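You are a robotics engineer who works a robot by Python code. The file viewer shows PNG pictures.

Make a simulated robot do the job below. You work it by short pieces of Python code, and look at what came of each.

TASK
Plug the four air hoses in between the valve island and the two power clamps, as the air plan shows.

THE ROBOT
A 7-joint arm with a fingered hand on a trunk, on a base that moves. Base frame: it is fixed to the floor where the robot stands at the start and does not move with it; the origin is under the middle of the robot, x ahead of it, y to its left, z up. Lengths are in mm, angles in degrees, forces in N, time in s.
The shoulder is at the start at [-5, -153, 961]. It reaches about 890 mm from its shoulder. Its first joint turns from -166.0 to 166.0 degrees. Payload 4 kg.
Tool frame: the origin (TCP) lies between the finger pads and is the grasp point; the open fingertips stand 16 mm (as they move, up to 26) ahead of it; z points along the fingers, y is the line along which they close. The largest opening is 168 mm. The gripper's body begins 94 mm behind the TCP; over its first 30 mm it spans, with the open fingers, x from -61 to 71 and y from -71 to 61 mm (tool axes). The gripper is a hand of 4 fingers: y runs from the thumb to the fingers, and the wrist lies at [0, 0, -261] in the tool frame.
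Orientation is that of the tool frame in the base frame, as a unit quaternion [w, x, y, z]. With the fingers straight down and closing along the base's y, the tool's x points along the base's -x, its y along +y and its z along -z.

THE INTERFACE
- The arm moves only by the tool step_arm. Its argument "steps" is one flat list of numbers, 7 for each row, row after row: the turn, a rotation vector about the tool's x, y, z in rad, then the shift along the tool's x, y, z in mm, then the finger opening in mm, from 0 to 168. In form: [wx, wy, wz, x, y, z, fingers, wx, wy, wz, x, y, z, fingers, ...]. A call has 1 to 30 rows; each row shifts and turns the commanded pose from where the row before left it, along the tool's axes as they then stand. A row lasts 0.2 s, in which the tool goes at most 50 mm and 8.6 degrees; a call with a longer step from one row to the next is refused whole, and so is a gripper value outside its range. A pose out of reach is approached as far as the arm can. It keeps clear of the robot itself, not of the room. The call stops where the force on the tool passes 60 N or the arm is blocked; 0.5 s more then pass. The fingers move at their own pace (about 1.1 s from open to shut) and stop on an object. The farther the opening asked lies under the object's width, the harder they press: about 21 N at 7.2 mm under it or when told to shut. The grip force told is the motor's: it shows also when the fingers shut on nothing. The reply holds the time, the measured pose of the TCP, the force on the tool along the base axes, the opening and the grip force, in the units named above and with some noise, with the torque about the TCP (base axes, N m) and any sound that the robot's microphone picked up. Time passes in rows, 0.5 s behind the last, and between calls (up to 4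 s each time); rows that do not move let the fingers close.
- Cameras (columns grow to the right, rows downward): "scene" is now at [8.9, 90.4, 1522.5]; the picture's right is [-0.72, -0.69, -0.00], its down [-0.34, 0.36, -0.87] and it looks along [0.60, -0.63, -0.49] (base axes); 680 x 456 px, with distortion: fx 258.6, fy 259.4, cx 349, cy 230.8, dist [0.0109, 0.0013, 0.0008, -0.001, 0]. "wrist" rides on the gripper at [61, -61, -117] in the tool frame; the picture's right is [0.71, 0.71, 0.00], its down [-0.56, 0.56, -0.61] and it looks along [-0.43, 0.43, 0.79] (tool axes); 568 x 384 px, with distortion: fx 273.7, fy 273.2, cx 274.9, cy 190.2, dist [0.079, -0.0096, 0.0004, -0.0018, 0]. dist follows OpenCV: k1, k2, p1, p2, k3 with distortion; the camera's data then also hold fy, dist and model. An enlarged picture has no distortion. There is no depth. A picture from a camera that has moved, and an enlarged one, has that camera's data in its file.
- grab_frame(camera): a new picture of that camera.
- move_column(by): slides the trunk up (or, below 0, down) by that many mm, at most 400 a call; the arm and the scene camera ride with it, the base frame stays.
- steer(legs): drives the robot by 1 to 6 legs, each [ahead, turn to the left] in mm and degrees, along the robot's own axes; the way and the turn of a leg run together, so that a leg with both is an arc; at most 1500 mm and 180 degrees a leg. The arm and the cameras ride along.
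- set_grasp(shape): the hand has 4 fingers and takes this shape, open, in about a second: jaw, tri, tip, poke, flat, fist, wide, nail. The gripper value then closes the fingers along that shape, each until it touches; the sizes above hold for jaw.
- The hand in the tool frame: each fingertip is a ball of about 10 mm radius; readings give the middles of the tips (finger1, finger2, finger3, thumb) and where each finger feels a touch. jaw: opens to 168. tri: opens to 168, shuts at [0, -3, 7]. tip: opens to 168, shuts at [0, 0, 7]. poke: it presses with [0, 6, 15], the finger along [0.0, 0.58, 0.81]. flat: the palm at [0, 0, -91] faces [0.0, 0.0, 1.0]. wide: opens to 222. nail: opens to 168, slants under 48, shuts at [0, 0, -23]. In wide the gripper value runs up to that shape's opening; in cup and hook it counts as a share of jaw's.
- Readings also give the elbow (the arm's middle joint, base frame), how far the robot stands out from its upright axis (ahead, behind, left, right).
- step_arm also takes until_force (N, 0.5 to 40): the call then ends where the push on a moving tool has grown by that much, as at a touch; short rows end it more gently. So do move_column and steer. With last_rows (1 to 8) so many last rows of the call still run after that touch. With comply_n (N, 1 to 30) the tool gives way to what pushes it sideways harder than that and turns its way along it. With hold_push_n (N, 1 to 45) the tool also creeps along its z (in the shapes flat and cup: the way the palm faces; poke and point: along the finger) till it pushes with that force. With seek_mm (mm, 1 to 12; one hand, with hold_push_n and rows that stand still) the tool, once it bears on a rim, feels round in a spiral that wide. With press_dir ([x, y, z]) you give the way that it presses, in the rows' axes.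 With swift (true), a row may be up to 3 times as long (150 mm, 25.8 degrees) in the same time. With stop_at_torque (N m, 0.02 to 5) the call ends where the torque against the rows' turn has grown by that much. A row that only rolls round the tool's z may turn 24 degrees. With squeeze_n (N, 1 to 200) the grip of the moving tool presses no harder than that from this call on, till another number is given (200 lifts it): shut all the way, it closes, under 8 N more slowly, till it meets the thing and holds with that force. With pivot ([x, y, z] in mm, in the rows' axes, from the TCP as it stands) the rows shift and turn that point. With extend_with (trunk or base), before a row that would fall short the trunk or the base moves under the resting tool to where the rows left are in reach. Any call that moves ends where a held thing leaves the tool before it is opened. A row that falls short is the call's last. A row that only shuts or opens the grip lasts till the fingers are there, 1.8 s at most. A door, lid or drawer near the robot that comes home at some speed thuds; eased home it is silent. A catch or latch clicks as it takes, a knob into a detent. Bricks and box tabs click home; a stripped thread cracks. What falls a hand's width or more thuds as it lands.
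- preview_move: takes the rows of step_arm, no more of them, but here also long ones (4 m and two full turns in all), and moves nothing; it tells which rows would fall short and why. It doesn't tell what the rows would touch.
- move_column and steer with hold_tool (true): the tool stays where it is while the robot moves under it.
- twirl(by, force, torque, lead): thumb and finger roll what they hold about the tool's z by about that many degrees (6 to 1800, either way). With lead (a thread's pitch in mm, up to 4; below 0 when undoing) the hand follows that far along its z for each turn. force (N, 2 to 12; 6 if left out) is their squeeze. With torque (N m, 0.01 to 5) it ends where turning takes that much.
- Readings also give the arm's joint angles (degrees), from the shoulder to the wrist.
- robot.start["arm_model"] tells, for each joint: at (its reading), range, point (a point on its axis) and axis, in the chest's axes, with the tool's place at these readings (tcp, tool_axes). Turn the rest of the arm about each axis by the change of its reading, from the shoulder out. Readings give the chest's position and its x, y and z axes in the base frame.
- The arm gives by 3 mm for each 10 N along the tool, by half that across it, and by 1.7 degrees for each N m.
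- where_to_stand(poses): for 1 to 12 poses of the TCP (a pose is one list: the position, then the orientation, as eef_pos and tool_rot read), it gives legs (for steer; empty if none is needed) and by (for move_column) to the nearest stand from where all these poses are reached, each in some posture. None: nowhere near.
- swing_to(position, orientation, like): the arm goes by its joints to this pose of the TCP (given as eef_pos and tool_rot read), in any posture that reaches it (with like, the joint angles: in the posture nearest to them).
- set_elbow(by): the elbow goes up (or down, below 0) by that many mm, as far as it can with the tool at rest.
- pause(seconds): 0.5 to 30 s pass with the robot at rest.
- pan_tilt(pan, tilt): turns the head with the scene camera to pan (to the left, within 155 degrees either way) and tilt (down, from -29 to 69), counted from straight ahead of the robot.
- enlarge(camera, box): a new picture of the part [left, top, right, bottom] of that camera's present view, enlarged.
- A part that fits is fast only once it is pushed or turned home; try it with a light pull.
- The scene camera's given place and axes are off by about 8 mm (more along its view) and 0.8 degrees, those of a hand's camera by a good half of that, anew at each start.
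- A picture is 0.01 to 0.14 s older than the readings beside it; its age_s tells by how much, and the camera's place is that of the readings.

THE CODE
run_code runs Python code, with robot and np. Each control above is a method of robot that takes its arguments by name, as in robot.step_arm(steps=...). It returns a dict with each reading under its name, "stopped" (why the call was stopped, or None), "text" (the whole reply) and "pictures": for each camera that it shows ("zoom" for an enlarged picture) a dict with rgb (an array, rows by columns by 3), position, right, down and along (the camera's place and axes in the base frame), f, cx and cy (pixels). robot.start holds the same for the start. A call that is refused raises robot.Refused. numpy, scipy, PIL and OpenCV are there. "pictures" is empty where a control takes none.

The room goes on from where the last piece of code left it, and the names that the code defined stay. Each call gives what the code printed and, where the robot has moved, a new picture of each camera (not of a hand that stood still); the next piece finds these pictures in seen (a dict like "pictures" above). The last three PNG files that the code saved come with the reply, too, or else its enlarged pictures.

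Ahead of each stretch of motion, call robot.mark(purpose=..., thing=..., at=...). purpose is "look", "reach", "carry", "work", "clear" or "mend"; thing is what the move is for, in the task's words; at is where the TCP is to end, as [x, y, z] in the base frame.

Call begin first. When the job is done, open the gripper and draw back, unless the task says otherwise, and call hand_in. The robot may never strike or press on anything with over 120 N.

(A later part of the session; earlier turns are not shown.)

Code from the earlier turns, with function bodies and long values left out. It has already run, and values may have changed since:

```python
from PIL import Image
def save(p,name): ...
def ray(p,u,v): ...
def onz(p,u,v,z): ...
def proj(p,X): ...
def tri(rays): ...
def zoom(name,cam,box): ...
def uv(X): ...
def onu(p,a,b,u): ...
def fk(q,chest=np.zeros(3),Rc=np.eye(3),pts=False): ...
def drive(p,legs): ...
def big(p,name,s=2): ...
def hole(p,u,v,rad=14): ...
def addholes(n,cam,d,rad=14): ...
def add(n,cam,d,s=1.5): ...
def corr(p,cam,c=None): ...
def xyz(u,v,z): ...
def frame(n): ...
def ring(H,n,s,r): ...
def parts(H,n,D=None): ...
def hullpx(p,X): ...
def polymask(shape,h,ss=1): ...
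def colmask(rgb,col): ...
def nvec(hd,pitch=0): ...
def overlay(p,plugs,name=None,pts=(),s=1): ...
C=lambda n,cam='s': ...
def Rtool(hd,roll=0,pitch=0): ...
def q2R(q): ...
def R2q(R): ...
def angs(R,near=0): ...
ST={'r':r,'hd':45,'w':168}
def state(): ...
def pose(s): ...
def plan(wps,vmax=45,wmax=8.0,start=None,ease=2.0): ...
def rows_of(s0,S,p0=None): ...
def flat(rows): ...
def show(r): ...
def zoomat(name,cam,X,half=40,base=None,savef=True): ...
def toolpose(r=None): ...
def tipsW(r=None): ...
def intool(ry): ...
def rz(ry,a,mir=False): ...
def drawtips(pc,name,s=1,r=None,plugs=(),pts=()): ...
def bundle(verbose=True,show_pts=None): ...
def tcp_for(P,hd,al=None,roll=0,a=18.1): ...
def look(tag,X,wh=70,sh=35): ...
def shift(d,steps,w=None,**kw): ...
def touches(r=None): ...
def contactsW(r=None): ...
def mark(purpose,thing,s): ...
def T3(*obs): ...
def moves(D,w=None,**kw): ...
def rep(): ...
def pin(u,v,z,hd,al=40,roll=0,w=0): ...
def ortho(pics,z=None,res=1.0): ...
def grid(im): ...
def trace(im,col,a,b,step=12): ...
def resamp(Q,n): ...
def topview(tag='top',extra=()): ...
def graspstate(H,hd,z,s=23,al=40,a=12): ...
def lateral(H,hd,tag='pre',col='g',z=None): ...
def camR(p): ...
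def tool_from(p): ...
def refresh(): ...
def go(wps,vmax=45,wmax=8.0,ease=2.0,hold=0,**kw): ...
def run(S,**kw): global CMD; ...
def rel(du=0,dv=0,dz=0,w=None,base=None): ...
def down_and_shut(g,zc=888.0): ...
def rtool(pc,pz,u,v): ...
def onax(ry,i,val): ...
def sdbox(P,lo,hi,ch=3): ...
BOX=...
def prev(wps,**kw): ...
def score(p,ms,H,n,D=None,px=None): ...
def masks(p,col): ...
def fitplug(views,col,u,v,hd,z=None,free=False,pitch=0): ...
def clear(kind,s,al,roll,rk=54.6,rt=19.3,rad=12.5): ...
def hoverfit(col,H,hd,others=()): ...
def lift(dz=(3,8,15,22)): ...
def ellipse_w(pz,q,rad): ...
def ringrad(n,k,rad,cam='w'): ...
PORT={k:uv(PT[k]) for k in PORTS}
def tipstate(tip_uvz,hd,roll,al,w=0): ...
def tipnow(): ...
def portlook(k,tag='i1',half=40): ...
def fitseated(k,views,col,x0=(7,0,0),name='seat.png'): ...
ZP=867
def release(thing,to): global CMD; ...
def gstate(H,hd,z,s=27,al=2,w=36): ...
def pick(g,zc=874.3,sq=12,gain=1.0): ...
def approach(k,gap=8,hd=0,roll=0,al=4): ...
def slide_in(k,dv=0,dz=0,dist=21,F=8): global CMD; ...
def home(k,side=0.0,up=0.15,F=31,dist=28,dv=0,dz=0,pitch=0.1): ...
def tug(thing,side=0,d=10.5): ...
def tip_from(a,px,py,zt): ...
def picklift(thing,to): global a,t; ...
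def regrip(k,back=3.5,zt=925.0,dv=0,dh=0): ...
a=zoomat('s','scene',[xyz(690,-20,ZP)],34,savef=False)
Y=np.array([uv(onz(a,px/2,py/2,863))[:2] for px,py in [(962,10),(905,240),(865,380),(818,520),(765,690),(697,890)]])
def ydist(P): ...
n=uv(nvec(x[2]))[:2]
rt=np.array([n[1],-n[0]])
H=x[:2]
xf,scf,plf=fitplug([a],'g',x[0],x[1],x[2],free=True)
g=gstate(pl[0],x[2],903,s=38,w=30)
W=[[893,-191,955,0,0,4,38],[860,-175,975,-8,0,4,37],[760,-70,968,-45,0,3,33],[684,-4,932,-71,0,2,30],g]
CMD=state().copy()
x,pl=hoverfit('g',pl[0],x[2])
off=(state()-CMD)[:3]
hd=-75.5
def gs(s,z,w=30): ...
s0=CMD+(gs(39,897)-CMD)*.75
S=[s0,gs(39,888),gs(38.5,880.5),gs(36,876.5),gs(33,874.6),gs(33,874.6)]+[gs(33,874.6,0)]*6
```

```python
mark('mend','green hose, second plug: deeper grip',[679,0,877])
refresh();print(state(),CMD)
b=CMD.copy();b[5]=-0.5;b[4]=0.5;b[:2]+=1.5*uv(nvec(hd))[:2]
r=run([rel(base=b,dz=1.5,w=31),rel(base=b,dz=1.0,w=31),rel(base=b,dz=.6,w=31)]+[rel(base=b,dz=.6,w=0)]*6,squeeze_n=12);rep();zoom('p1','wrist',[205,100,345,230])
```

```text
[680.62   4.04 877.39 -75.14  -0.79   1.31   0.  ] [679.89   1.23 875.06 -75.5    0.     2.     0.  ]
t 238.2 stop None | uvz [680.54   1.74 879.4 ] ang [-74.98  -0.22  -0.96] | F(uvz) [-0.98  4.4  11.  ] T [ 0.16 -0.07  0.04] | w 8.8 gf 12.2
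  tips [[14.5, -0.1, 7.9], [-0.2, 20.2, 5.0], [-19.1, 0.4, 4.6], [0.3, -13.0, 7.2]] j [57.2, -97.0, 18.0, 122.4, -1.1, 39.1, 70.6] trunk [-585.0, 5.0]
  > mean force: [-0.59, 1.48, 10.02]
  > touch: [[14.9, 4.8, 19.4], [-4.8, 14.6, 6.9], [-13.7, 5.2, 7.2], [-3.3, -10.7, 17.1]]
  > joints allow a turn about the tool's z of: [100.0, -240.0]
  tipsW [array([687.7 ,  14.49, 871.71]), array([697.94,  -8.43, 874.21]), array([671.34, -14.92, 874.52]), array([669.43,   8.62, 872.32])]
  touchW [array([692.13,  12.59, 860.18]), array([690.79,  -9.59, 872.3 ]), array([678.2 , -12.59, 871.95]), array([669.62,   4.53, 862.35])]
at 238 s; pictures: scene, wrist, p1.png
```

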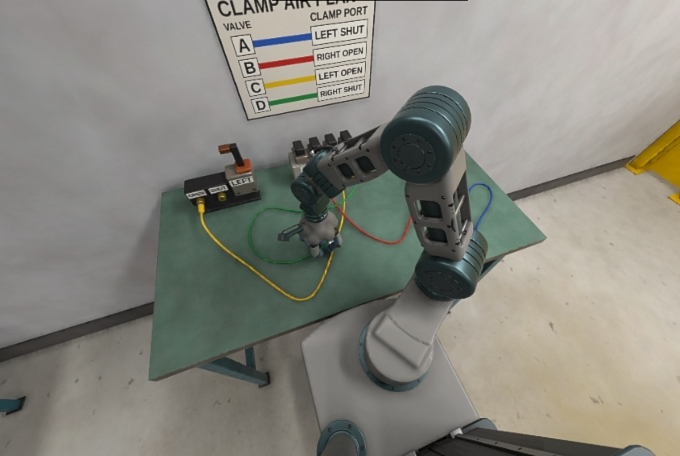

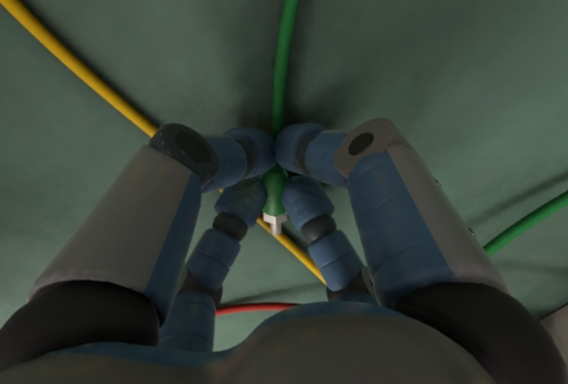

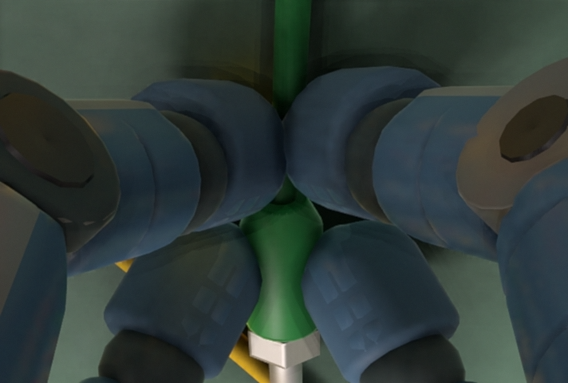

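```python
mark('carry','green hose, second plug to RIGHT SHUT',[875,-466,930])
r=lift((4,10,18,25))
TIP=np.array([-35,36.3,11.0])
t=tipnow();a=zoomat('i1','wrist',[xyz(*t)],40,savef=False)
im=overlay(a,[],None,pts=[xyz(*t)],s=2);Image.fromarray(im).save('i1.png')
b=zoomat('i2','scene',[xyz(*t)-15*nvec(hd)],22,savef=False)
drawtips(b,'i2.png',1,pts=[xyz(*t)])
```

```text
t 239.9 stop None | uvz [680.19  -0.01 899.7 ] ang [-75.13   0.33  -0.48] | F(uvz) [ 0.44 -0.09 -0.3 ] T [-0.02 -0.01 -0.02] | w 8.7 gf 12.5
  tips [[14.5, -0.1, 7.9], [-0.2, 20.2, 5.0], [-19.0, 0.7, 5.6], [0.1, -11.4, 8.1]] j [56.6, -96.4, 14.9, 121.5, -0.9, 43.7, 70.7] trunk [-585.0, 5.0]
  > touch: [-, [-4.9, 15.1, 7.2], [-14.2, 5.2, 6.2], -]
  > joints allow a turn about the tool's z of: [100.0, -240.0]
  tipsW [array([687.32,  12.64, 891.83]), array([697.52, -10.29, 894.5 ]), array([671.21, -16.76, 894.06]), array([670.32,   5.85, 891.71])]
  touchW [None, array([690.73, -11.78, 892.34]), array([677.51, -14.86, 893.42]), None]
at 240 s; pictures: scene, wrist, p2.png, i1.png, i2.png
```

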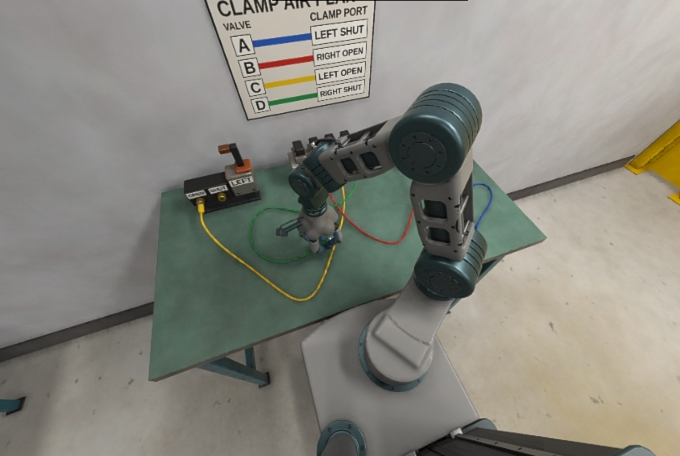

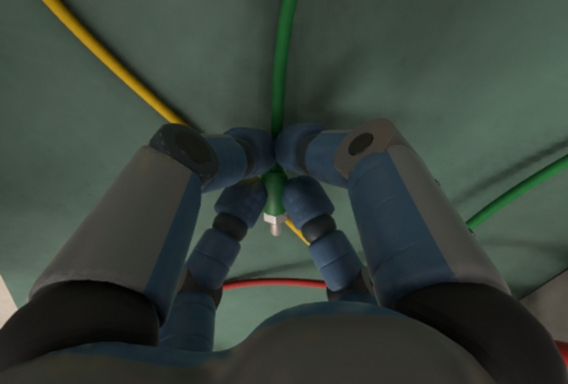

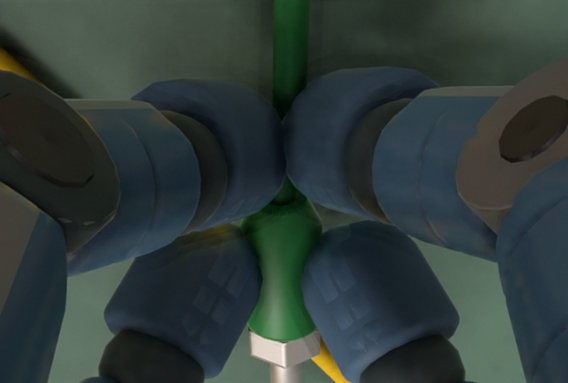

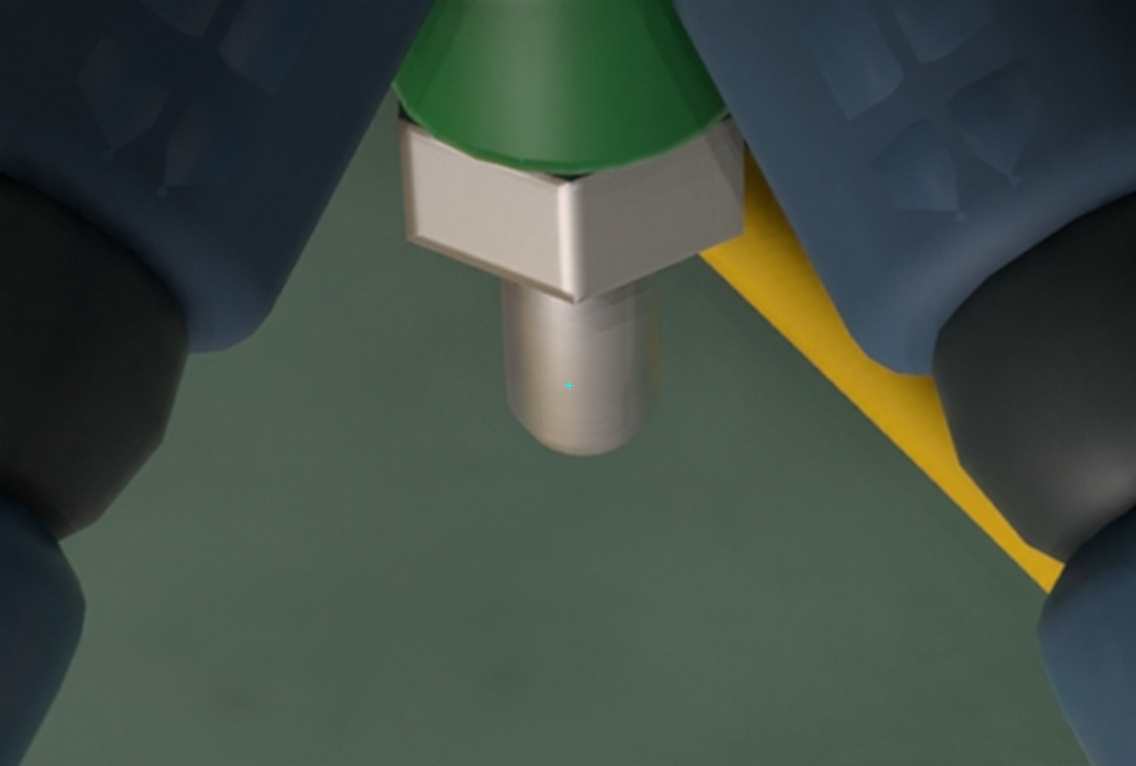

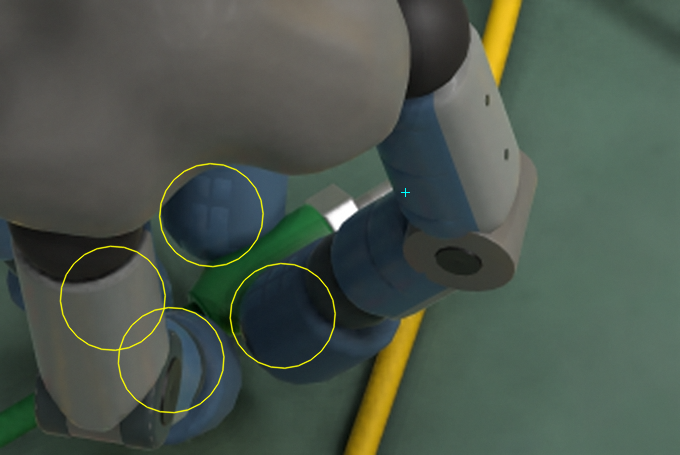

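```python
for al in (2,4,6):
    print(al,[(roll,clear('SHUT',33,al,roll).tolist()) for roll in (0,6,9,12,15,18)])
print(clear('SHUT',43,2,12))
print(BOX['SHUT'])
for zt in (9,10,11,12,13): q=tip_from(a,583/2,410/2,zt);print(q,np.hypot(*q[:2]))
b=zoomat('i2','scene',[xyz(*PORT['RS'])],40,savef=False)
im=overlay(b,[],None,pts=[xyz(*PORT['RS']),xyz(*PORT['RO'])],s=1);Image.fromarray(im).save('i2.png')
```

```text
2 [(0, [4.8, -1.2]), (6, [2.9, 0.6]), (9, [2.2, 2.2]), (12, [1.8, 4.2]), (15, [1.7, 6.6]), (18, [1.7, 8.4])]
4 [(0, [7.0, 0.7]), (6, [5.2, 2.4]), (9, [4.4, 3.9]), (12, [3.9, 5.9]), (15, [3.6, 8.2]), (18, [3.6, 10.3])]
6 [(0, [9.3, 2.6]), (6, [7.7, 4.2]), (9, [6.8, 5.7]), (12, [6.1, 7.6]), (15, [5.6, 10.0]), (18, [5.5, 12.3])]
[11.8 12.3]
[([18, -38, -12], [70, 95, 45]), ([15, -110, -20], [75, -37.5, 64])]
[-34.23  36.48   9.  ] 50.024266758855504
[-34.97  37.25  10.  ] 51.094410663397795
[-35.71  38.02  11.  ] 52.16455961697099
[-36.46  38.79  12.  ] 53.2347133150812
[-37.2   39.56  13.  ] 54.30487147723515
at 240 s; pictures: i2.png
```

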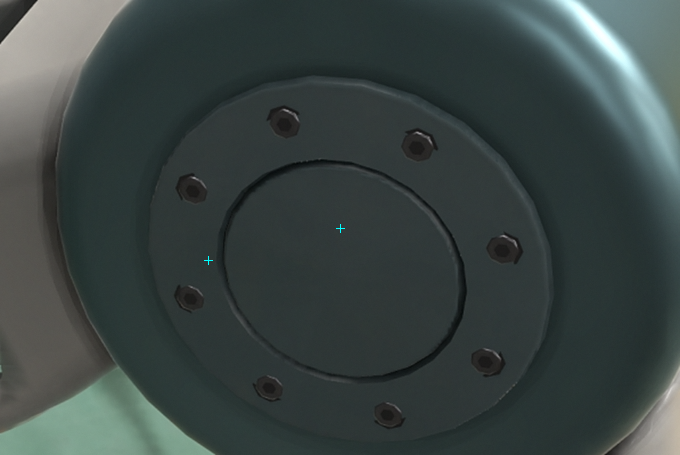

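```python
TIP=tip_from(a,583/2,410/2,10.3);print(TIP)
PORT['RS']=PORT['RS']+[0,0.5,0]
g=approach('RS',gap=9,hd=-0.5,roll=11,al=2);g[2]+=1.3
W=[[682,-70,925,-80,0,0,0],[690,-220,935,-72,2,1,0],[735,-380,940,-45,6,2,0],[815,-455,938,-12,10,2,0],g]
prev(W,vmax=30,wmax=7)
mark('carry','green hose, second plug to RIGHT SHUT',g)
r=go(W,vmax=30,wmax=7,hold=2)
a,t=portlook('RS')
```

```text
[-35.19  37.48  10.3 ]
22 rows
every row is in reach

t 245.0 stop None | uvz [ 874.45 -468.17  929.8 ] ang [-0.39 11.02  2.21] | F(uvz) [-0.06  0.61  0.3 ] T [-0.02  0.01  0.01] | w 8.4 gf 11.7
  tips [[14.5, -0.1, 7.9], [-0.2, 20.2, 5.0], [-19.0, 0.7, 5.6], [0.0, -12.0, 8.0]] j [64.2, -43.8, 46.3, 65.3, 20.4, 61.0, -83.1] trunk [-585.0, 5.0]
  > mean force: [0.29, -0.05, -0.04]
  > touch: [-, [-5.3, 15.2, 6.3], [-14.0, 3.4, 7.1], -]
  > joints allow a turn about the tool's z of: [310.0, -80.0]
state [ 872.19 -469.09  929.31   -0.5    11.2     1.99    0.  ] cmd [ 872.33 -466.97  928.52   -0.5    11.      2.      0.  ] 
tip [ 923.91 -469.95  920.69] port-tip [ 9.14  2.15 -2.09]
at 245 s; pictures: scene, wrist, i1.png
```

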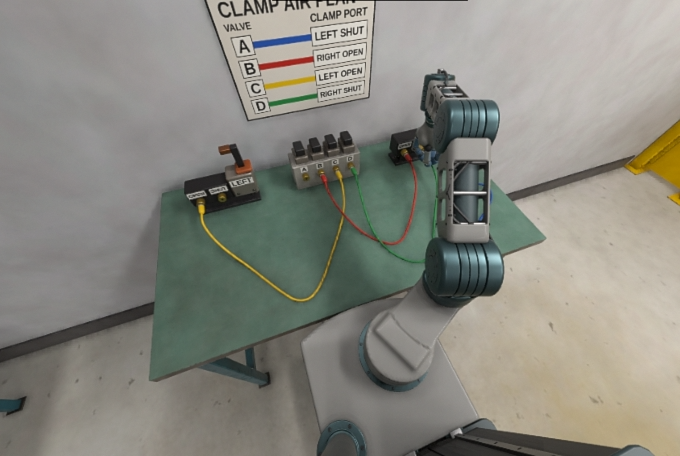

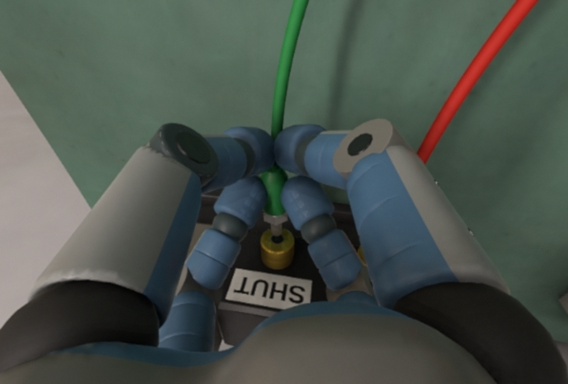

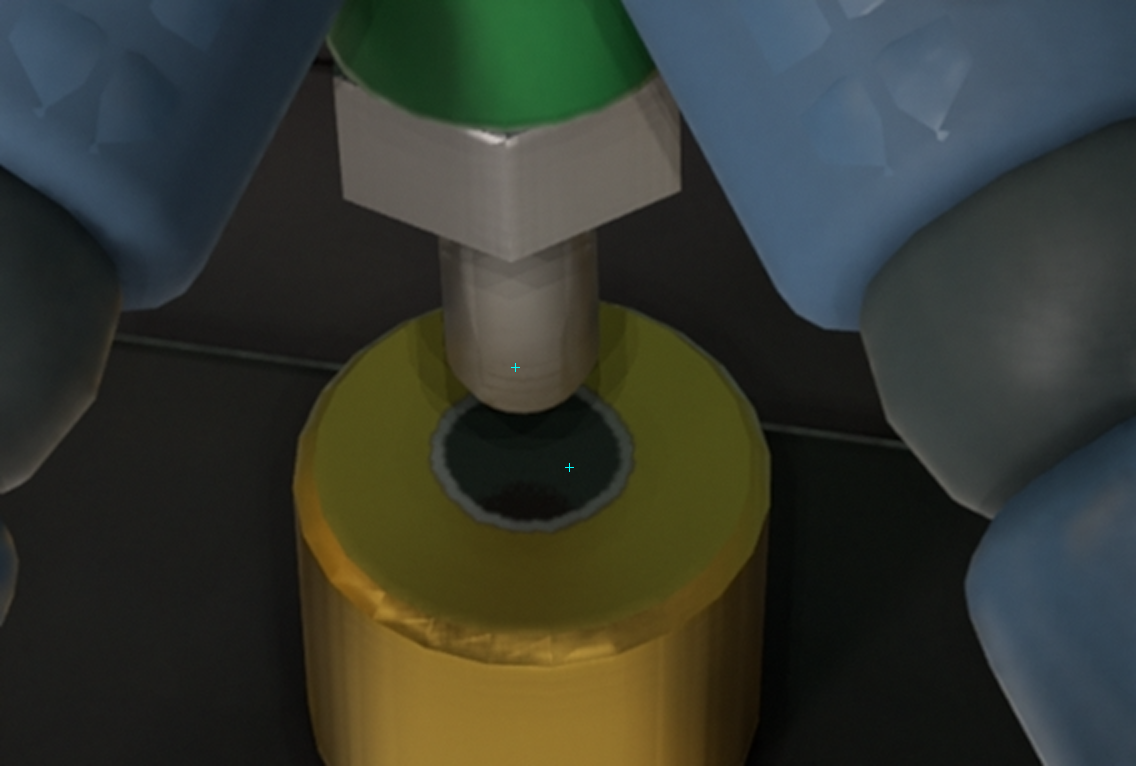

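```python
mark('work','green hose plug into RIGHT SHUT',[897,-468,928])
r=run([rel(du=2,dv=.3,dz=-.9)]+[rel(du=d,dv=.3,dz=-1.1) for d in np.arange(4,30,2.0)],until_force=7);rep()
a,t=portlook('RS')
```

```text
t 247.3 stop stopped in row 9: the force on the tool changed by as much as was asked; the commanded pose now lies on the row's line, as far along as the tool got | uvz [ 885.56 -468.27  928.5 ] ang [-0.55 11.02  2.22] | F(uvz) [-2.27  0.73  0.  ] T [ 0.05  0.01 -0.02] | w 8.8 gf 12.5
  tips [[14.5, -0.1, 7.9], [-0.1, 19.3, 4.1], [-19.0, 0.7, 5.6], [0.0, -12.0, 8.0]] j [61.7, -41.1, 48.2, 62.3, 21.1, 62.1, -84.0] trunk [-585.0, 5.0]
  > touch: [-, [-4.8, 14.9, 5.4], [-13.9, 3.9, 6.7], -]
  > joints allow a turn about the tool's z of: [310.0, -80.0]
  > stopped in row 9: the force on the tool changed by as much as was asked; the commanded pose now lies on the row's line, as far along as the tool got
  tipsW [array([ 875.71, -459.7 ,  918.41]), array([ 899.65, -455.87,  922.42]), array([ 899.47, -482.18,  926.02]), array([ 877.23, -478.05,  921.95])]
  touchW [None, array([ 899.8 , -462.43,  922.38]), array([ 898.26, -476.62,  923.77]), None]
state [ 885.26 -468.44  928.8    -0.59   11.05    2.08    0.  ] cmd [ 885.56 -468.27  928.5    -0.55   11.02    2.22    0.  ] 
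tip [ 936.99 -469.35  920.25] port-tip [-3.94  1.55 -1.65]
at 247 s; pictures: scene, wrist, i1.png
```

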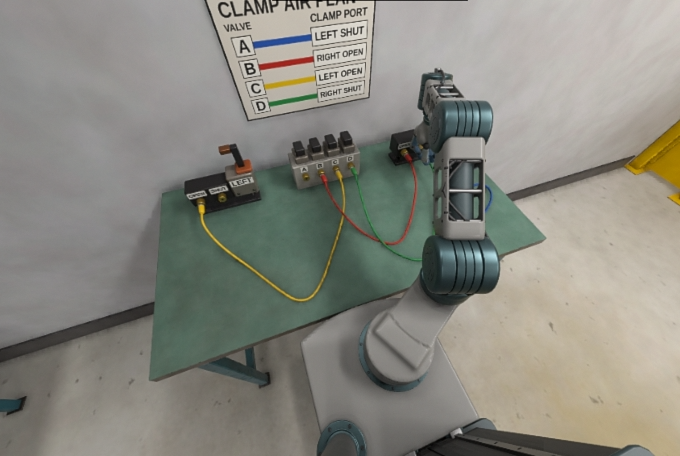

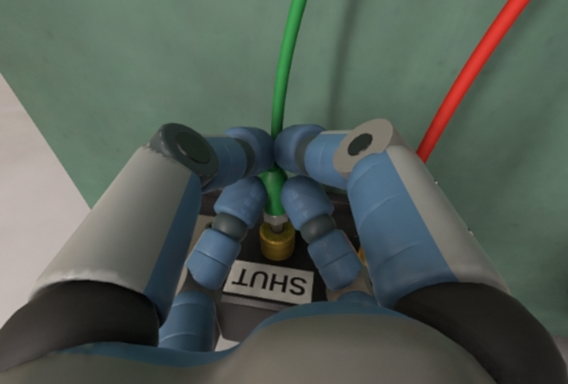

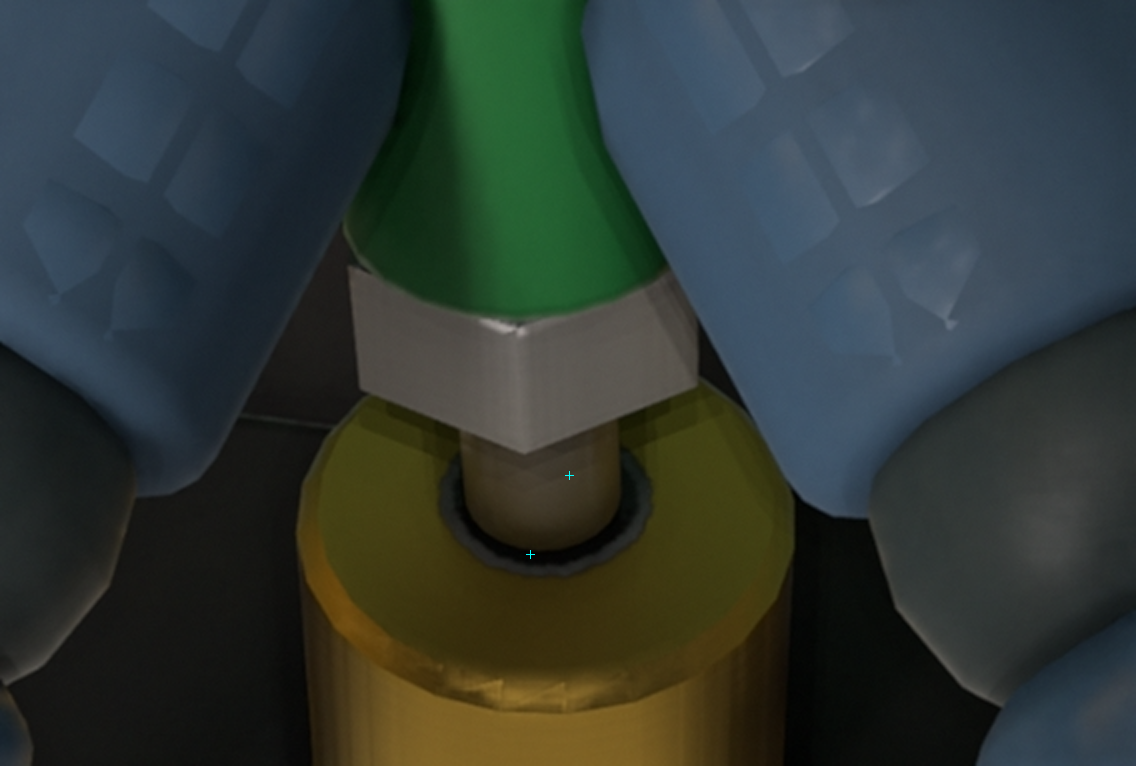

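```python
r=run([rel(du=d,dv=0.05*d,dz=.05*d) for d in np.arange(2,20,2.0)],until_force=11);rep()
a,t=portlook('RS')
```

```text
t 249.2 stop stopped in row 7: the force on the tool changed by as much as was asked; the commanded pose now lies on the row's line, as far along as the tool got | uvz [ 888.76 -466.69  931.  ] ang [-0.57 11.08  1.97] | F(uvz) [-5.12  0.17  2.4 ] T [-0.05  0.02 -0.03] | w 8.8 gf 11.7
  tips [[14.5, -0.1, 7.9], [-0.1, 19.3, 4.1], [-19.0, 0.7, 5.6], [0.0, -12.0, 8.0]] j [60.2, -39.5, 48.9, 60.9, 21.7, 63.0, -84.5] trunk [-585.0, 5.0]
  > touch: [-, [-5.1, 14.9, 5.7], [-14.7, 4.3, 6.4], -]
  > joints allow a turn about the tool's z of: [310.0, -80.0]
  > stopped in row 7: the force on the tool changed by as much as was asked; the commanded pose now lies on the row's line, as far along as the tool got
  tipsW [array([ 878.86, -458.11,  920.94]), array([ 902.82, -454.29,  924.84]), array([ 902.65, -480.6 ,  928.47]), array([ 880.4 , -476.47,  924.49])]
  touchW [None, array([ 903.19, -461.12,  924.57]), array([ 902.27, -475.27,  926.6 ]), None]
state [ 890.34 -468.14  928.41   -0.79   11.04    1.84    0.  ] cmd [ 888.76 -466.69  931.     -0.57   11.08    1.97    0.  ] 
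tip [ 942.03 -469.24  919.65] port-tip [-8.98  1.44 -1.05]
at 249 s; pictures: scene, wrist, i1.png
```

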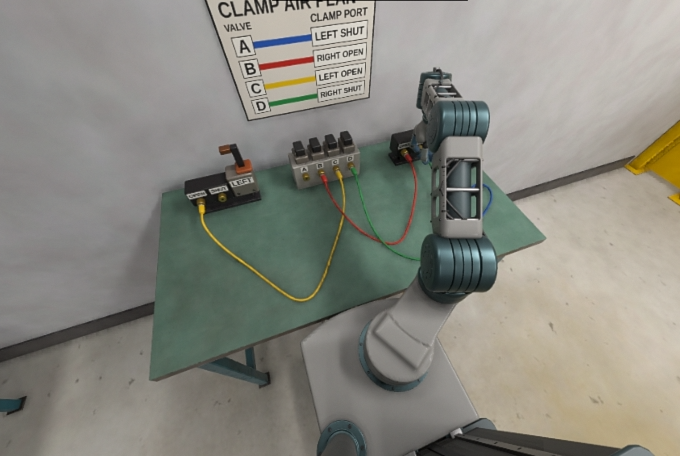

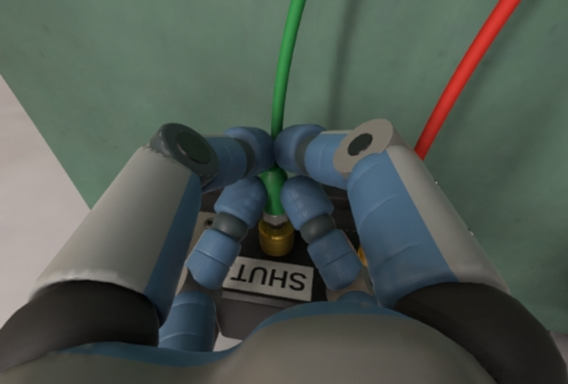

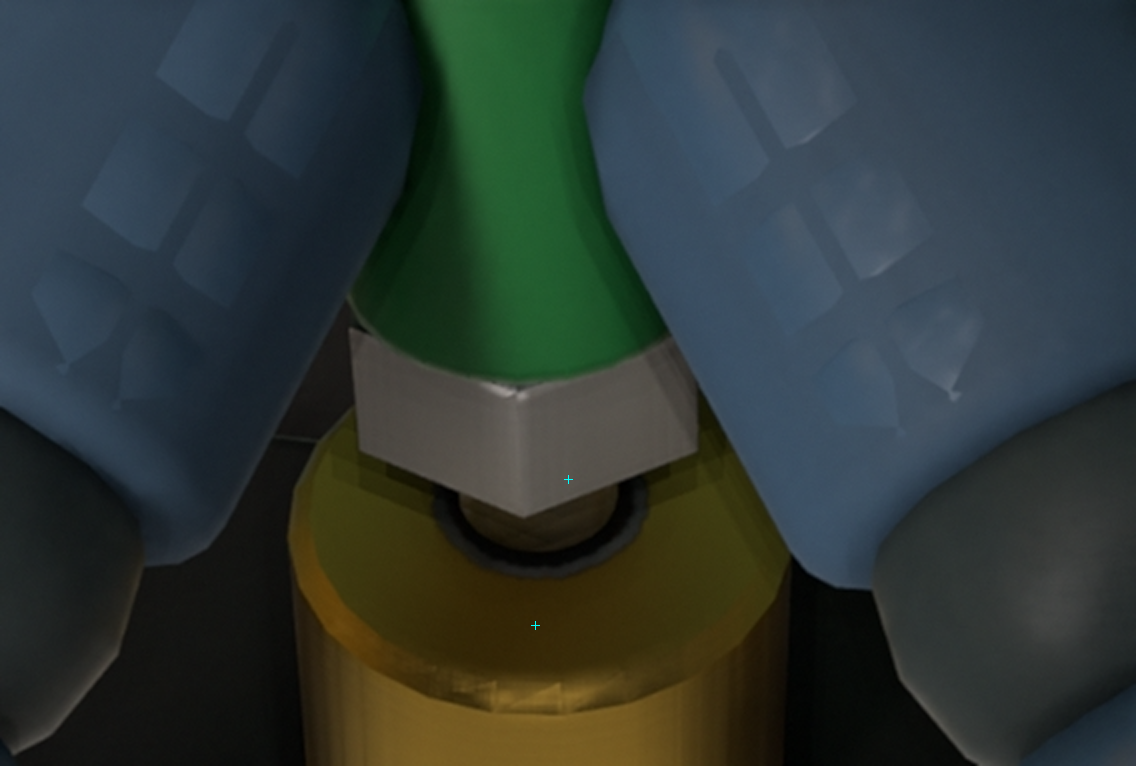

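```python
def regrip(k,back=3.5,zt=925.0,dv=0,dh=0,dp=0):
    z=state()[2];b=CMD.copy();dz=zt+(PORT[k][2]-918.6)-z
    S=[rel(base=b,du=-max(back,0),w=30),rel(base=b,du=-back,dz=dz,dv=dv,w=30),rel(base=b,du=-back,dz=dz,dv=dv,w=30)]+[rel(base=b,du=-back,dz=dz,dv=dv,w=0) for i in range(6)]
    for s in S[1:]: s[3]+=dh;s[5]+=dp
    r=run(S,squeeze_n=200);rep()
    refresh();print(state());zoom('p1','wrist',[205,110,345,250]);return r
r=regrip('RS',back=-1.5,zt=925.6,dv=-.3,dh=.5,dp=3)
```

```text
t 253.6 stop None | uvz [ 890.81 -467.38  925.3 ] ang [ 0.12 11.18  5.34] | F(uvz) [-2.82  0.07  0.4 ] T [ 0.    0.02 -0.02] | w 9.9 gf 21.3
  tips [[14.6, 0.5, 7.5], [0.4, 21.2, 7.5], [-18.1, -0.8, 6.0], [0.2, -11.5, 6.2]] j [64.1, -43.2, 47.3, 64.7, 16.4, 58.2, -79.9] trunk [-585.0, 5.0]
  > mean force: [-0.85, 0.42, 0.26]
  > touch: [-, [-5.3, 17.4, 5.5], [-13.4, 3.5, 7.1], [-2.2, -5.0, 6.8]]
  > joints allow a turn about the tool's z of: [250.0, -90.0]
  tipsW [array([ 881.74, -458.38,  914.99]), array([ 906.39, -453.82,  916.39]), array([ 903.33, -481.63,  923.16]), array([ 883.01, -476.43,  920.02])]
  touchW [None, array([ 907.43, -460.02,  919.77]), array([ 903.25, -475.6 ,  920.83]), array([ 889.38, -473.69,  919.46])]
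[ 891.42 -468.56  925.42   -0.03   11.19    5.17    0.  ]
at 254 s; pictures: scene, wrist, p1.png
```

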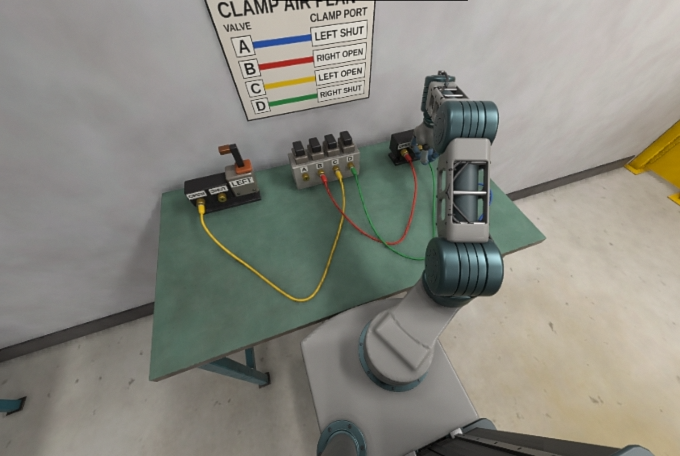

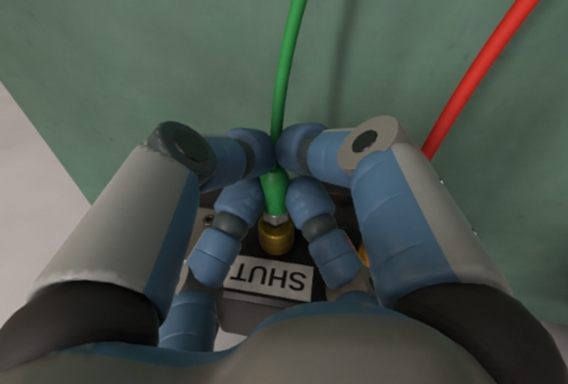

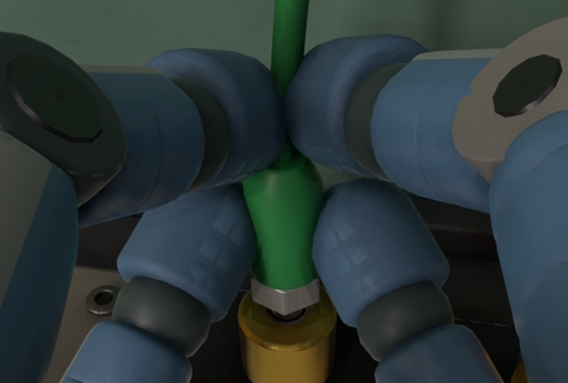

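```python
r=home('RS',side=0.05,up=0.13,F=36,dist=33,dv=-.2)
```

```text
t 256.7 stop stopped in row 13: the force on the tool changed by as much as was asked; the commanded pose now lies on the row's line, as far along as the tool got | uvz [ 898.61 -467.86  925.  ] ang [-0.82 11.    5.35] | F(uvz) [-13.95  -0.14   5.8 ] T [0.02 0.06 0.  ] | w 9.9 gf 20.3
  tips [[14.6, 0.5, 7.5], [0.4, 21.2, 7.5], [-18.0, -0.8, 6.1], [0.2, -11.5, 6.2]] j [62.2, -40.9, 48.3, 63.0, 16.5, 58.8, -79.4] trunk [-585.0, 5.0]
  > touch: [-, [-3.7, 17.2, 6.4], [-14.3, 3.7, 7.4], [-0.6, -5.0, 6.5]]
  > joints allow a turn about the tool's z of: [250.0, -90.0]
  > heard: snap
  > stopped in row 13: the force on the tool changed by as much as was asked; the commanded pose now lies on the row's line, as far along as the tool got
  tipsW [array([ 889.69, -458.68,  914.71]), array([ 914.4 , -454.52,  916.14]), array([ 910.83, -482.25,  922.7 ]), array([ 890.67, -476.78,  919.69])]
  touchW [None, array([ 914.19, -459.93,  918.31]), array([ 911.7 , -476.82,  920.38]), array([ 895.96, -472.95,  919.11])]
[ 898.63 -468.8   925.32   -0.85   10.93    5.35    0.  ]
at 257 s; pictures: scene, wrist, p2.png
```

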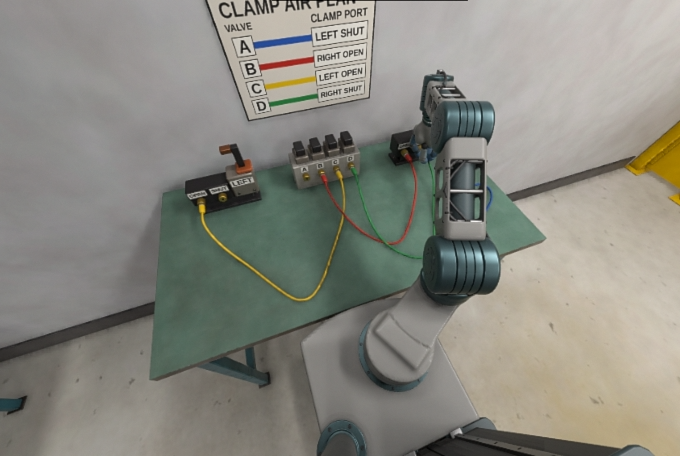

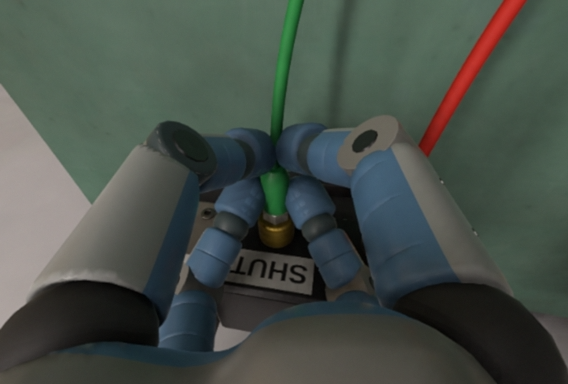

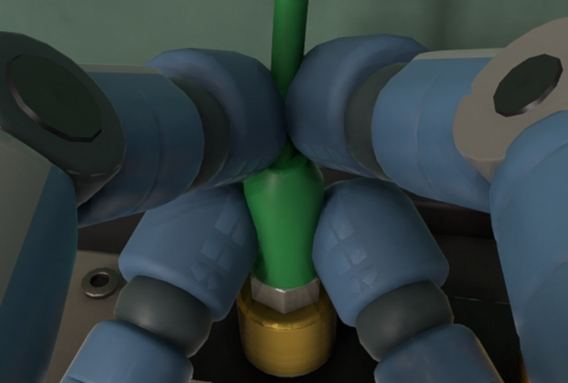

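```python
r=tug('green hose plug in RIGHT SHUT',0.05,d=12)
topview()
```

```text
t 257.9 stop None | uvz [ 898.24 -466.51  926.  ] ang [-0.48 11.    6.15] | F(uvz) [10.21  0.17  2.9 ] T [-0.01 -0.04  0.02] | w 9.5 gf 21.2
  tips [[14.6, 0.5, 7.5], [-0.3, 22.4, 6.9], [-18.0, -0.8, 6.1], [0.2, -11.5, 6.2]] j [63.5, -42.1, 47.0, 65.0, 15.1, 57.4, -78.6] trunk [-585.0, 5.0]
  > mean force: [10.0, -2.63, 1.47]
  > touch: [-, [-3.9, 16.1, 4.9], [-14.5, 3.7, 6.4], [-2.2, -4.6, 6.4]]
  > joints allow a turn about the tool's z of: [250.0, -90.0]
[ 896.9  -468.48  925.56   -0.42   10.97    5.96    0.  ]
at 258 s; pictures: scene, wrist, p3.png, top.png
```

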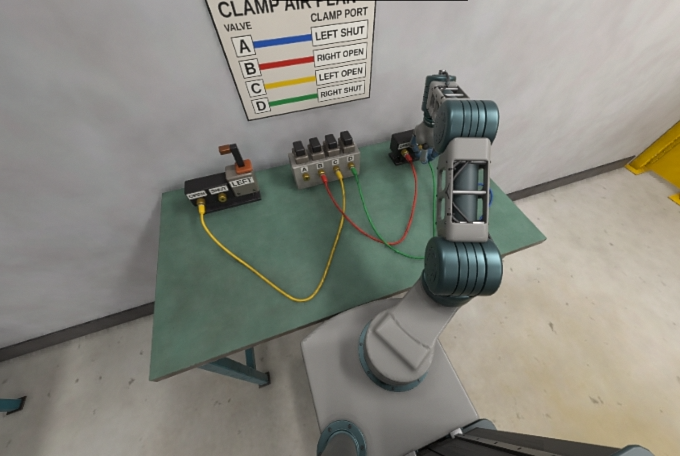

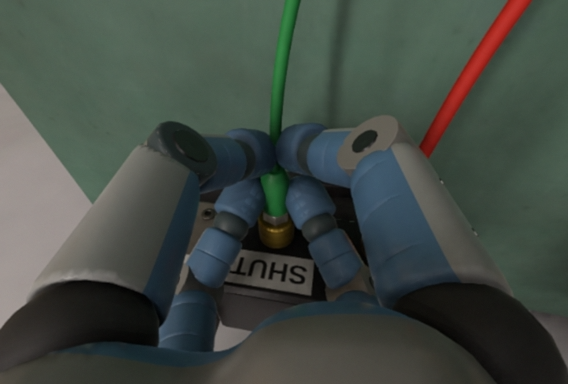

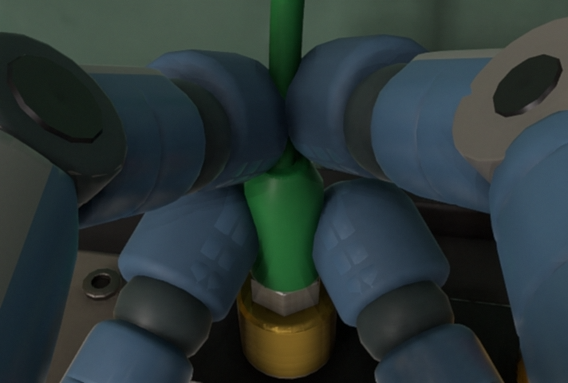

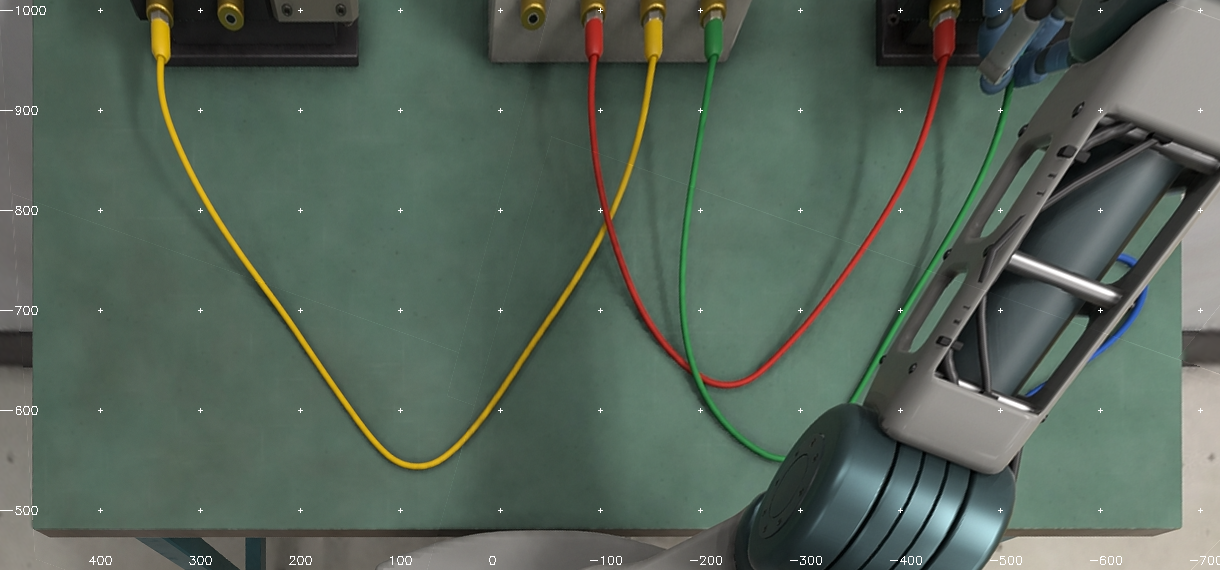

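```python
am=robot.start['arm_model'];print({k:(v if k!='joints' else [(j['at'],j['range'],j['point'],j['axis']) for j in v]) for k,v in am.items()} if isinstance(am,dict) else am)
print(ST['r'].keys());print(ST['r'].get('chest'),ST['r'].get('elbow'))
def pv(W,n=28):
    s0,S=plan(W,start=CMD,vmax=45,wmax=8);k=int(np.ceil(len(S)/n));S=S[::-1][::k][::-1];rows=rows_of(s0,S)
    print(len(S),robot.preview_move(steps=flat(rows))['text'].split('fingertips')[0]);return S
W0=[[885,-464,960,0,10,5,36],[800,-470,975,-40,4,3,36],[640,-478,960,-160,0,2,36],[572,-478,903,-221,0,2,36]]
S=pv(W0)
for z in (1200,1300,1380):
    S=pv(W0+[[600,-450,z-100,-205,0,2,0],[640,-330,z,-160,0,2,0],[680,-100,z,-80,0,2,0],[700,60,z,-40,0,2,0]])
```

```text
{'at': [112.93, -47.25, -8.99, 87.84, 0.07, 101.16, -155.76], 'range': [[-164.0, 164.0], [-135.0, 135.0], [-84.0, 118.0], [2.0, 147.0], [-84.0, 84.0], [-115.0, 115.0], [-172.0, 172.0]], 'point': [[60.1, 0.1, -159.7], [-4.6, -152.8, -79.7], [-4.6, -152.8, 0.1], [-6.9, -147.8, 264.7], [75.8, -330.6, 340.9], [105.9, -397.6, 355.4], [105.9, -397.6, 285.4]], 'axis': [[-0.0001, -0.0001, -1.0], [-0.0001, -0.0001, -1.0], [0.9113, 0.4119, -0.0001], [0.9113, 0.4119, -0.0001], [0.0796, -0.1763, -0.9811], [0.9118, 0.4107, 0.0002], [0.0001, 0.0001, -1.0]], 'slides': [False, False, False, False, False, False, False], 'tcp': [106.0, -397.6, 94.6], 'tool_axes': [[-1.0, -0.0001, -0.0001], [-0.0001, 1.0, 0.0001], [0.0001, 0.0001, -1.0]]}
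dict_keys(['stopped', 'text', 't', 'eef_pos', 'tool_rot', 'ft_force', 'mean force', 'ft_torque', 'width', 'grasp_force', 'shape', 'fingertips', 'touch', 'joint angles', 'elbow', "joints allow a turn about the tool's z of", 'trunk travel left (down, up)', 'robot x, y, heading', 'stands out', 'chest position', 'chest axes', 'head pan, tilt', 'pictures'])
None [518.4, -449.9, 1253.6]
15 every row is in reach

28 every row is in reach

20 would fall short: row 14, 15, 16, 17, 18, 19, 20 (row 14: joint 6 at its end (1 is at the shoulder); short by 46.0 mm and 12.0 degrees; no clear posture reaches the last pose from here; it does with the tool turned by [9.0, -12.0, 1.0] degrees about the base axes; with extend_with the robot looks for a place from which the rows are in reach)

20 would fall short: row 13, 14, 15, 16, 17, 18, 19, 20 (row 13: joint 6 at its end (1 is at the shoulder); short by 61.0 mm and 6.0 degrees; no clear posture reaches the last pose from here; it does with the tool turned by [-5.0, -30.0, 1.0] degrees about the base axes; with extend_with the robot looks for a place from which the rows are in reach)
at 258 s; pictures: scene, wrist
```

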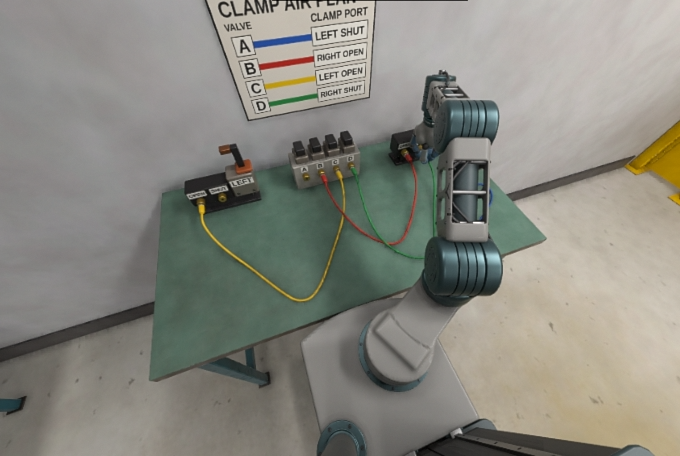

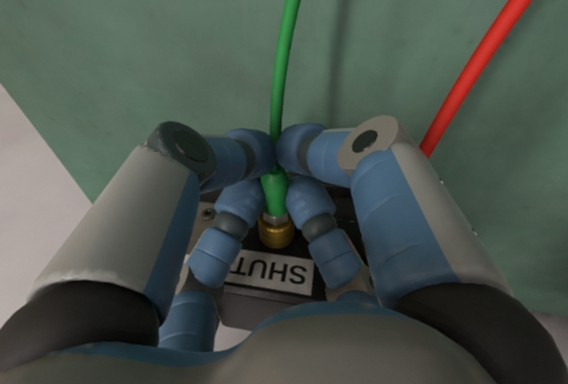

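```python
Hb=xyz(550,-459,ZP)
g=gstate(Hb,-221,905)
mark('clear','green hose plug in RIGHT SHUT',[850,-464,975])
r=run([rel(du=1,w=35),rel(du=0,dz=6,dv=1.2,w=35)])
refresh();CMD=state().copy()
W=[[887,-463,958,0,10,5.5,35],[845,-464,978,-18,6,4,36],[720,-474,975,-110,1,2,36],[590,-478,945,-205,0,2,36],g]
prev(W,wmax=8.3)
mark('reach','blue hose, first plug',[*g[:2],877])
r=go(W,vmax=45,wmax=8.3)
x,pl=hoverfit('b',Hb,-221)
```

```text
t 260.2 stop None | uvz [ 891.58 -466.76  929.  ] ang [-0.54 10.85  5.6 ] | F(uvz) [ 0.2  -0.36  0.1 ] T [-0.   -0.02  0.02] | w 36.2 gf 0.1
  tips [[27.0, -0.8, 6.2], [-0.2, 27.6, 7.5], [-27.5, 0.3, 6.8], [-0.3, -27.5, 5.8]] j [63.6, -42.3, 45.9, 66.2, 15.4, 57.8, -78.9] trunk [-585.0, 5.0]
  > joints allow a turn about the tool's z of: [250.0, -90.0]
29 rows
every row is in reach

t 266.4 stop None | uvz [ 573.41 -475.65  904.7 ] ang [-221.02    0.03    2.08] | F(uvz) [ 0.59 -0.26 -0.4 ] T [ 0.02  0.01 -0.01] | w 36.1 gf 0.1
  tips [[27.0, -0.8, 6.2], [-0.2, 27.6, 7.5], [-27.5, 0.3, 6.8], [-0.3, -27.5, 5.8]] j [80.8, -31.3, 14.0, 122.1, 0.4, 45.9, 126.4] trunk [-585.0, 5.0]
  > joints allow a turn about the tool's z of: [50.0, -300.0]
measured [ 575.39 -476.56  905.34 -221.01    0.09    1.99   36.  ] 
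fit [ 551.46 -458.27 -219.96] 511
at 266 s; pictures: scene, wrist, pre.png
```

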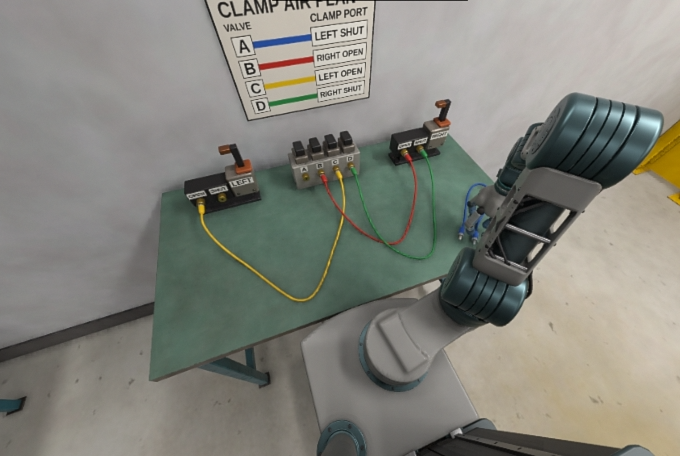

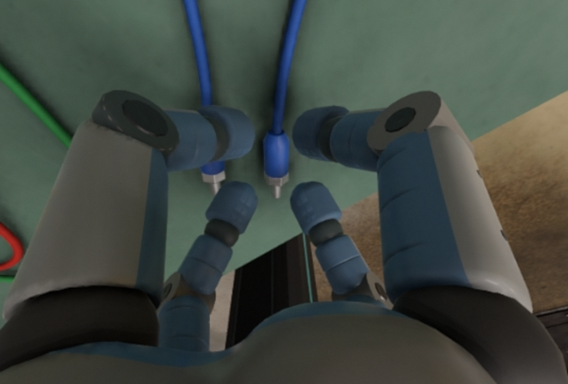

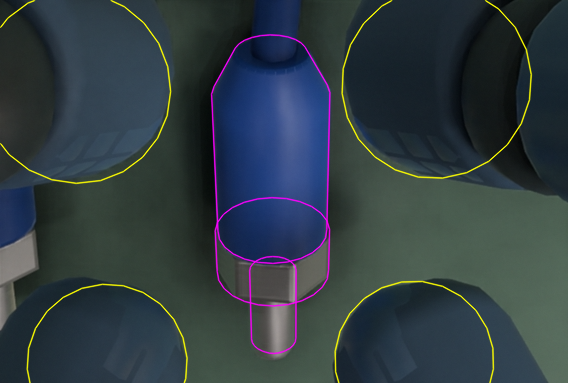

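```python
def picklift(thing,to,al=2,s=27):
    global a,t
    r=pick(gstate(pl[0],x[2],876,al=al,s=s))
    tp=[uv(q) for q in tipsW()];d=np.linalg.norm((tp[1]-tp[2])[:2]);print('front pair',d)
    if d>=27:
        mark('carry',thing,to)
        r=lift((4,10,18,25))
        t=tipnow();a=zoomat('i1','wrist',[xyz(*t)],40,savef=False)
        im=overlay(a,[],None,pts=[xyz(*t)],s=2);Image.fromarray(im).save('i1.png')
TIP=np.array([-33,34.3,13.2])
picklift('blue hose, first plug to LEFT SHUT',[875,254,930],al=0.7,s=26.5)
```

```text
t 269.3 stop None | uvz [ 568.72 -475.57  876.7 ] ang [-220.29   -0.17    0.56] | F(uvz) [-0.42 -1.15  7.5 ] T [-0.04  0.06  0.  ] | w 18.7 gf 12.0
  tips [[16.4, 0.2, 6.1], [-0.2, 21.3, 6.1], [-19.1, -0.2, 6.5], [0.5, -15.0, 5.5]] j [84.1, -35.6, 17.5, 124.4, 0.3, 38.7, 126.7] trunk [-585.0, 5.0]
  > mean force: [-0.09, 0.67, 9.03]
  > touch: [[11.8, -2.3, 10.0], [-3.7, 17.1, 8.6], [-13.9, 4.3, 7.4], [2.4, -8.9, 6.7]]
  > joints allow a turn about the tool's z of: [50.0, -300.0]
  tipsW [array([ 569.81, -491.9 ,  870.52]), array([ 547.42, -477.09,  870.79]), array([ 567.29, -456.49,  870.29]), array([ 583.66, -474.81,  871.06])]
  touchW [array([ 571.89, -487.09,  866.62]), array([ 551.3 , -473.25,  868.27]), array([ 563.23, -462.03,  869.41]), array([ 577.73, -477.2 ,  869.91])]
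front pair 28.62462671259146
t 270.5 stop None | uvz [ 568.42 -473.68  899.1 ] ang [-220.2     0.04    0.81] | F(uvz) [ 0.17 -0.26  0.5 ] T [0.05 0.01 0.06] | w 16.9 gf 8.5
  tips [[16.4, 0.2, 6.1], [-0.3, 20.8, 7.1], [-19.1, -0.2, 6.5], [0.5, -15.0, 5.5]] j [83.8, -35.1, 13.8, 123.9, 0.2, 43.0, 126.5] trunk [-585.0, 5.0]
  > touch: [[10.0, -2.2, 7.8], [-5.2, 16.0, 8.6], [-15.8, 4.8, 7.6], [1.8, -8.5, 6.4]]
  > joints allow a turn about the tool's z of: [50.0, -300.0]
  tipsW [array([ 569.53, -489.98,  892.83]), array([ 547.6 , -475.05,  892.2 ]), array([ 566.96, -454.57,  892.8 ]), array([ 583.35, -472.87,  893.45])]
  touchW [array([ 571.37, -483.38,  891.17]), array([ 551.95, -469.75,  890.71]), array([ 562.24, -458.26,  891.71]), array([ 576.98, -474.7 ,  892.6 ])]
at 271 s; pictures: scene, wrist, p1.png, p2.png, i1.png
```

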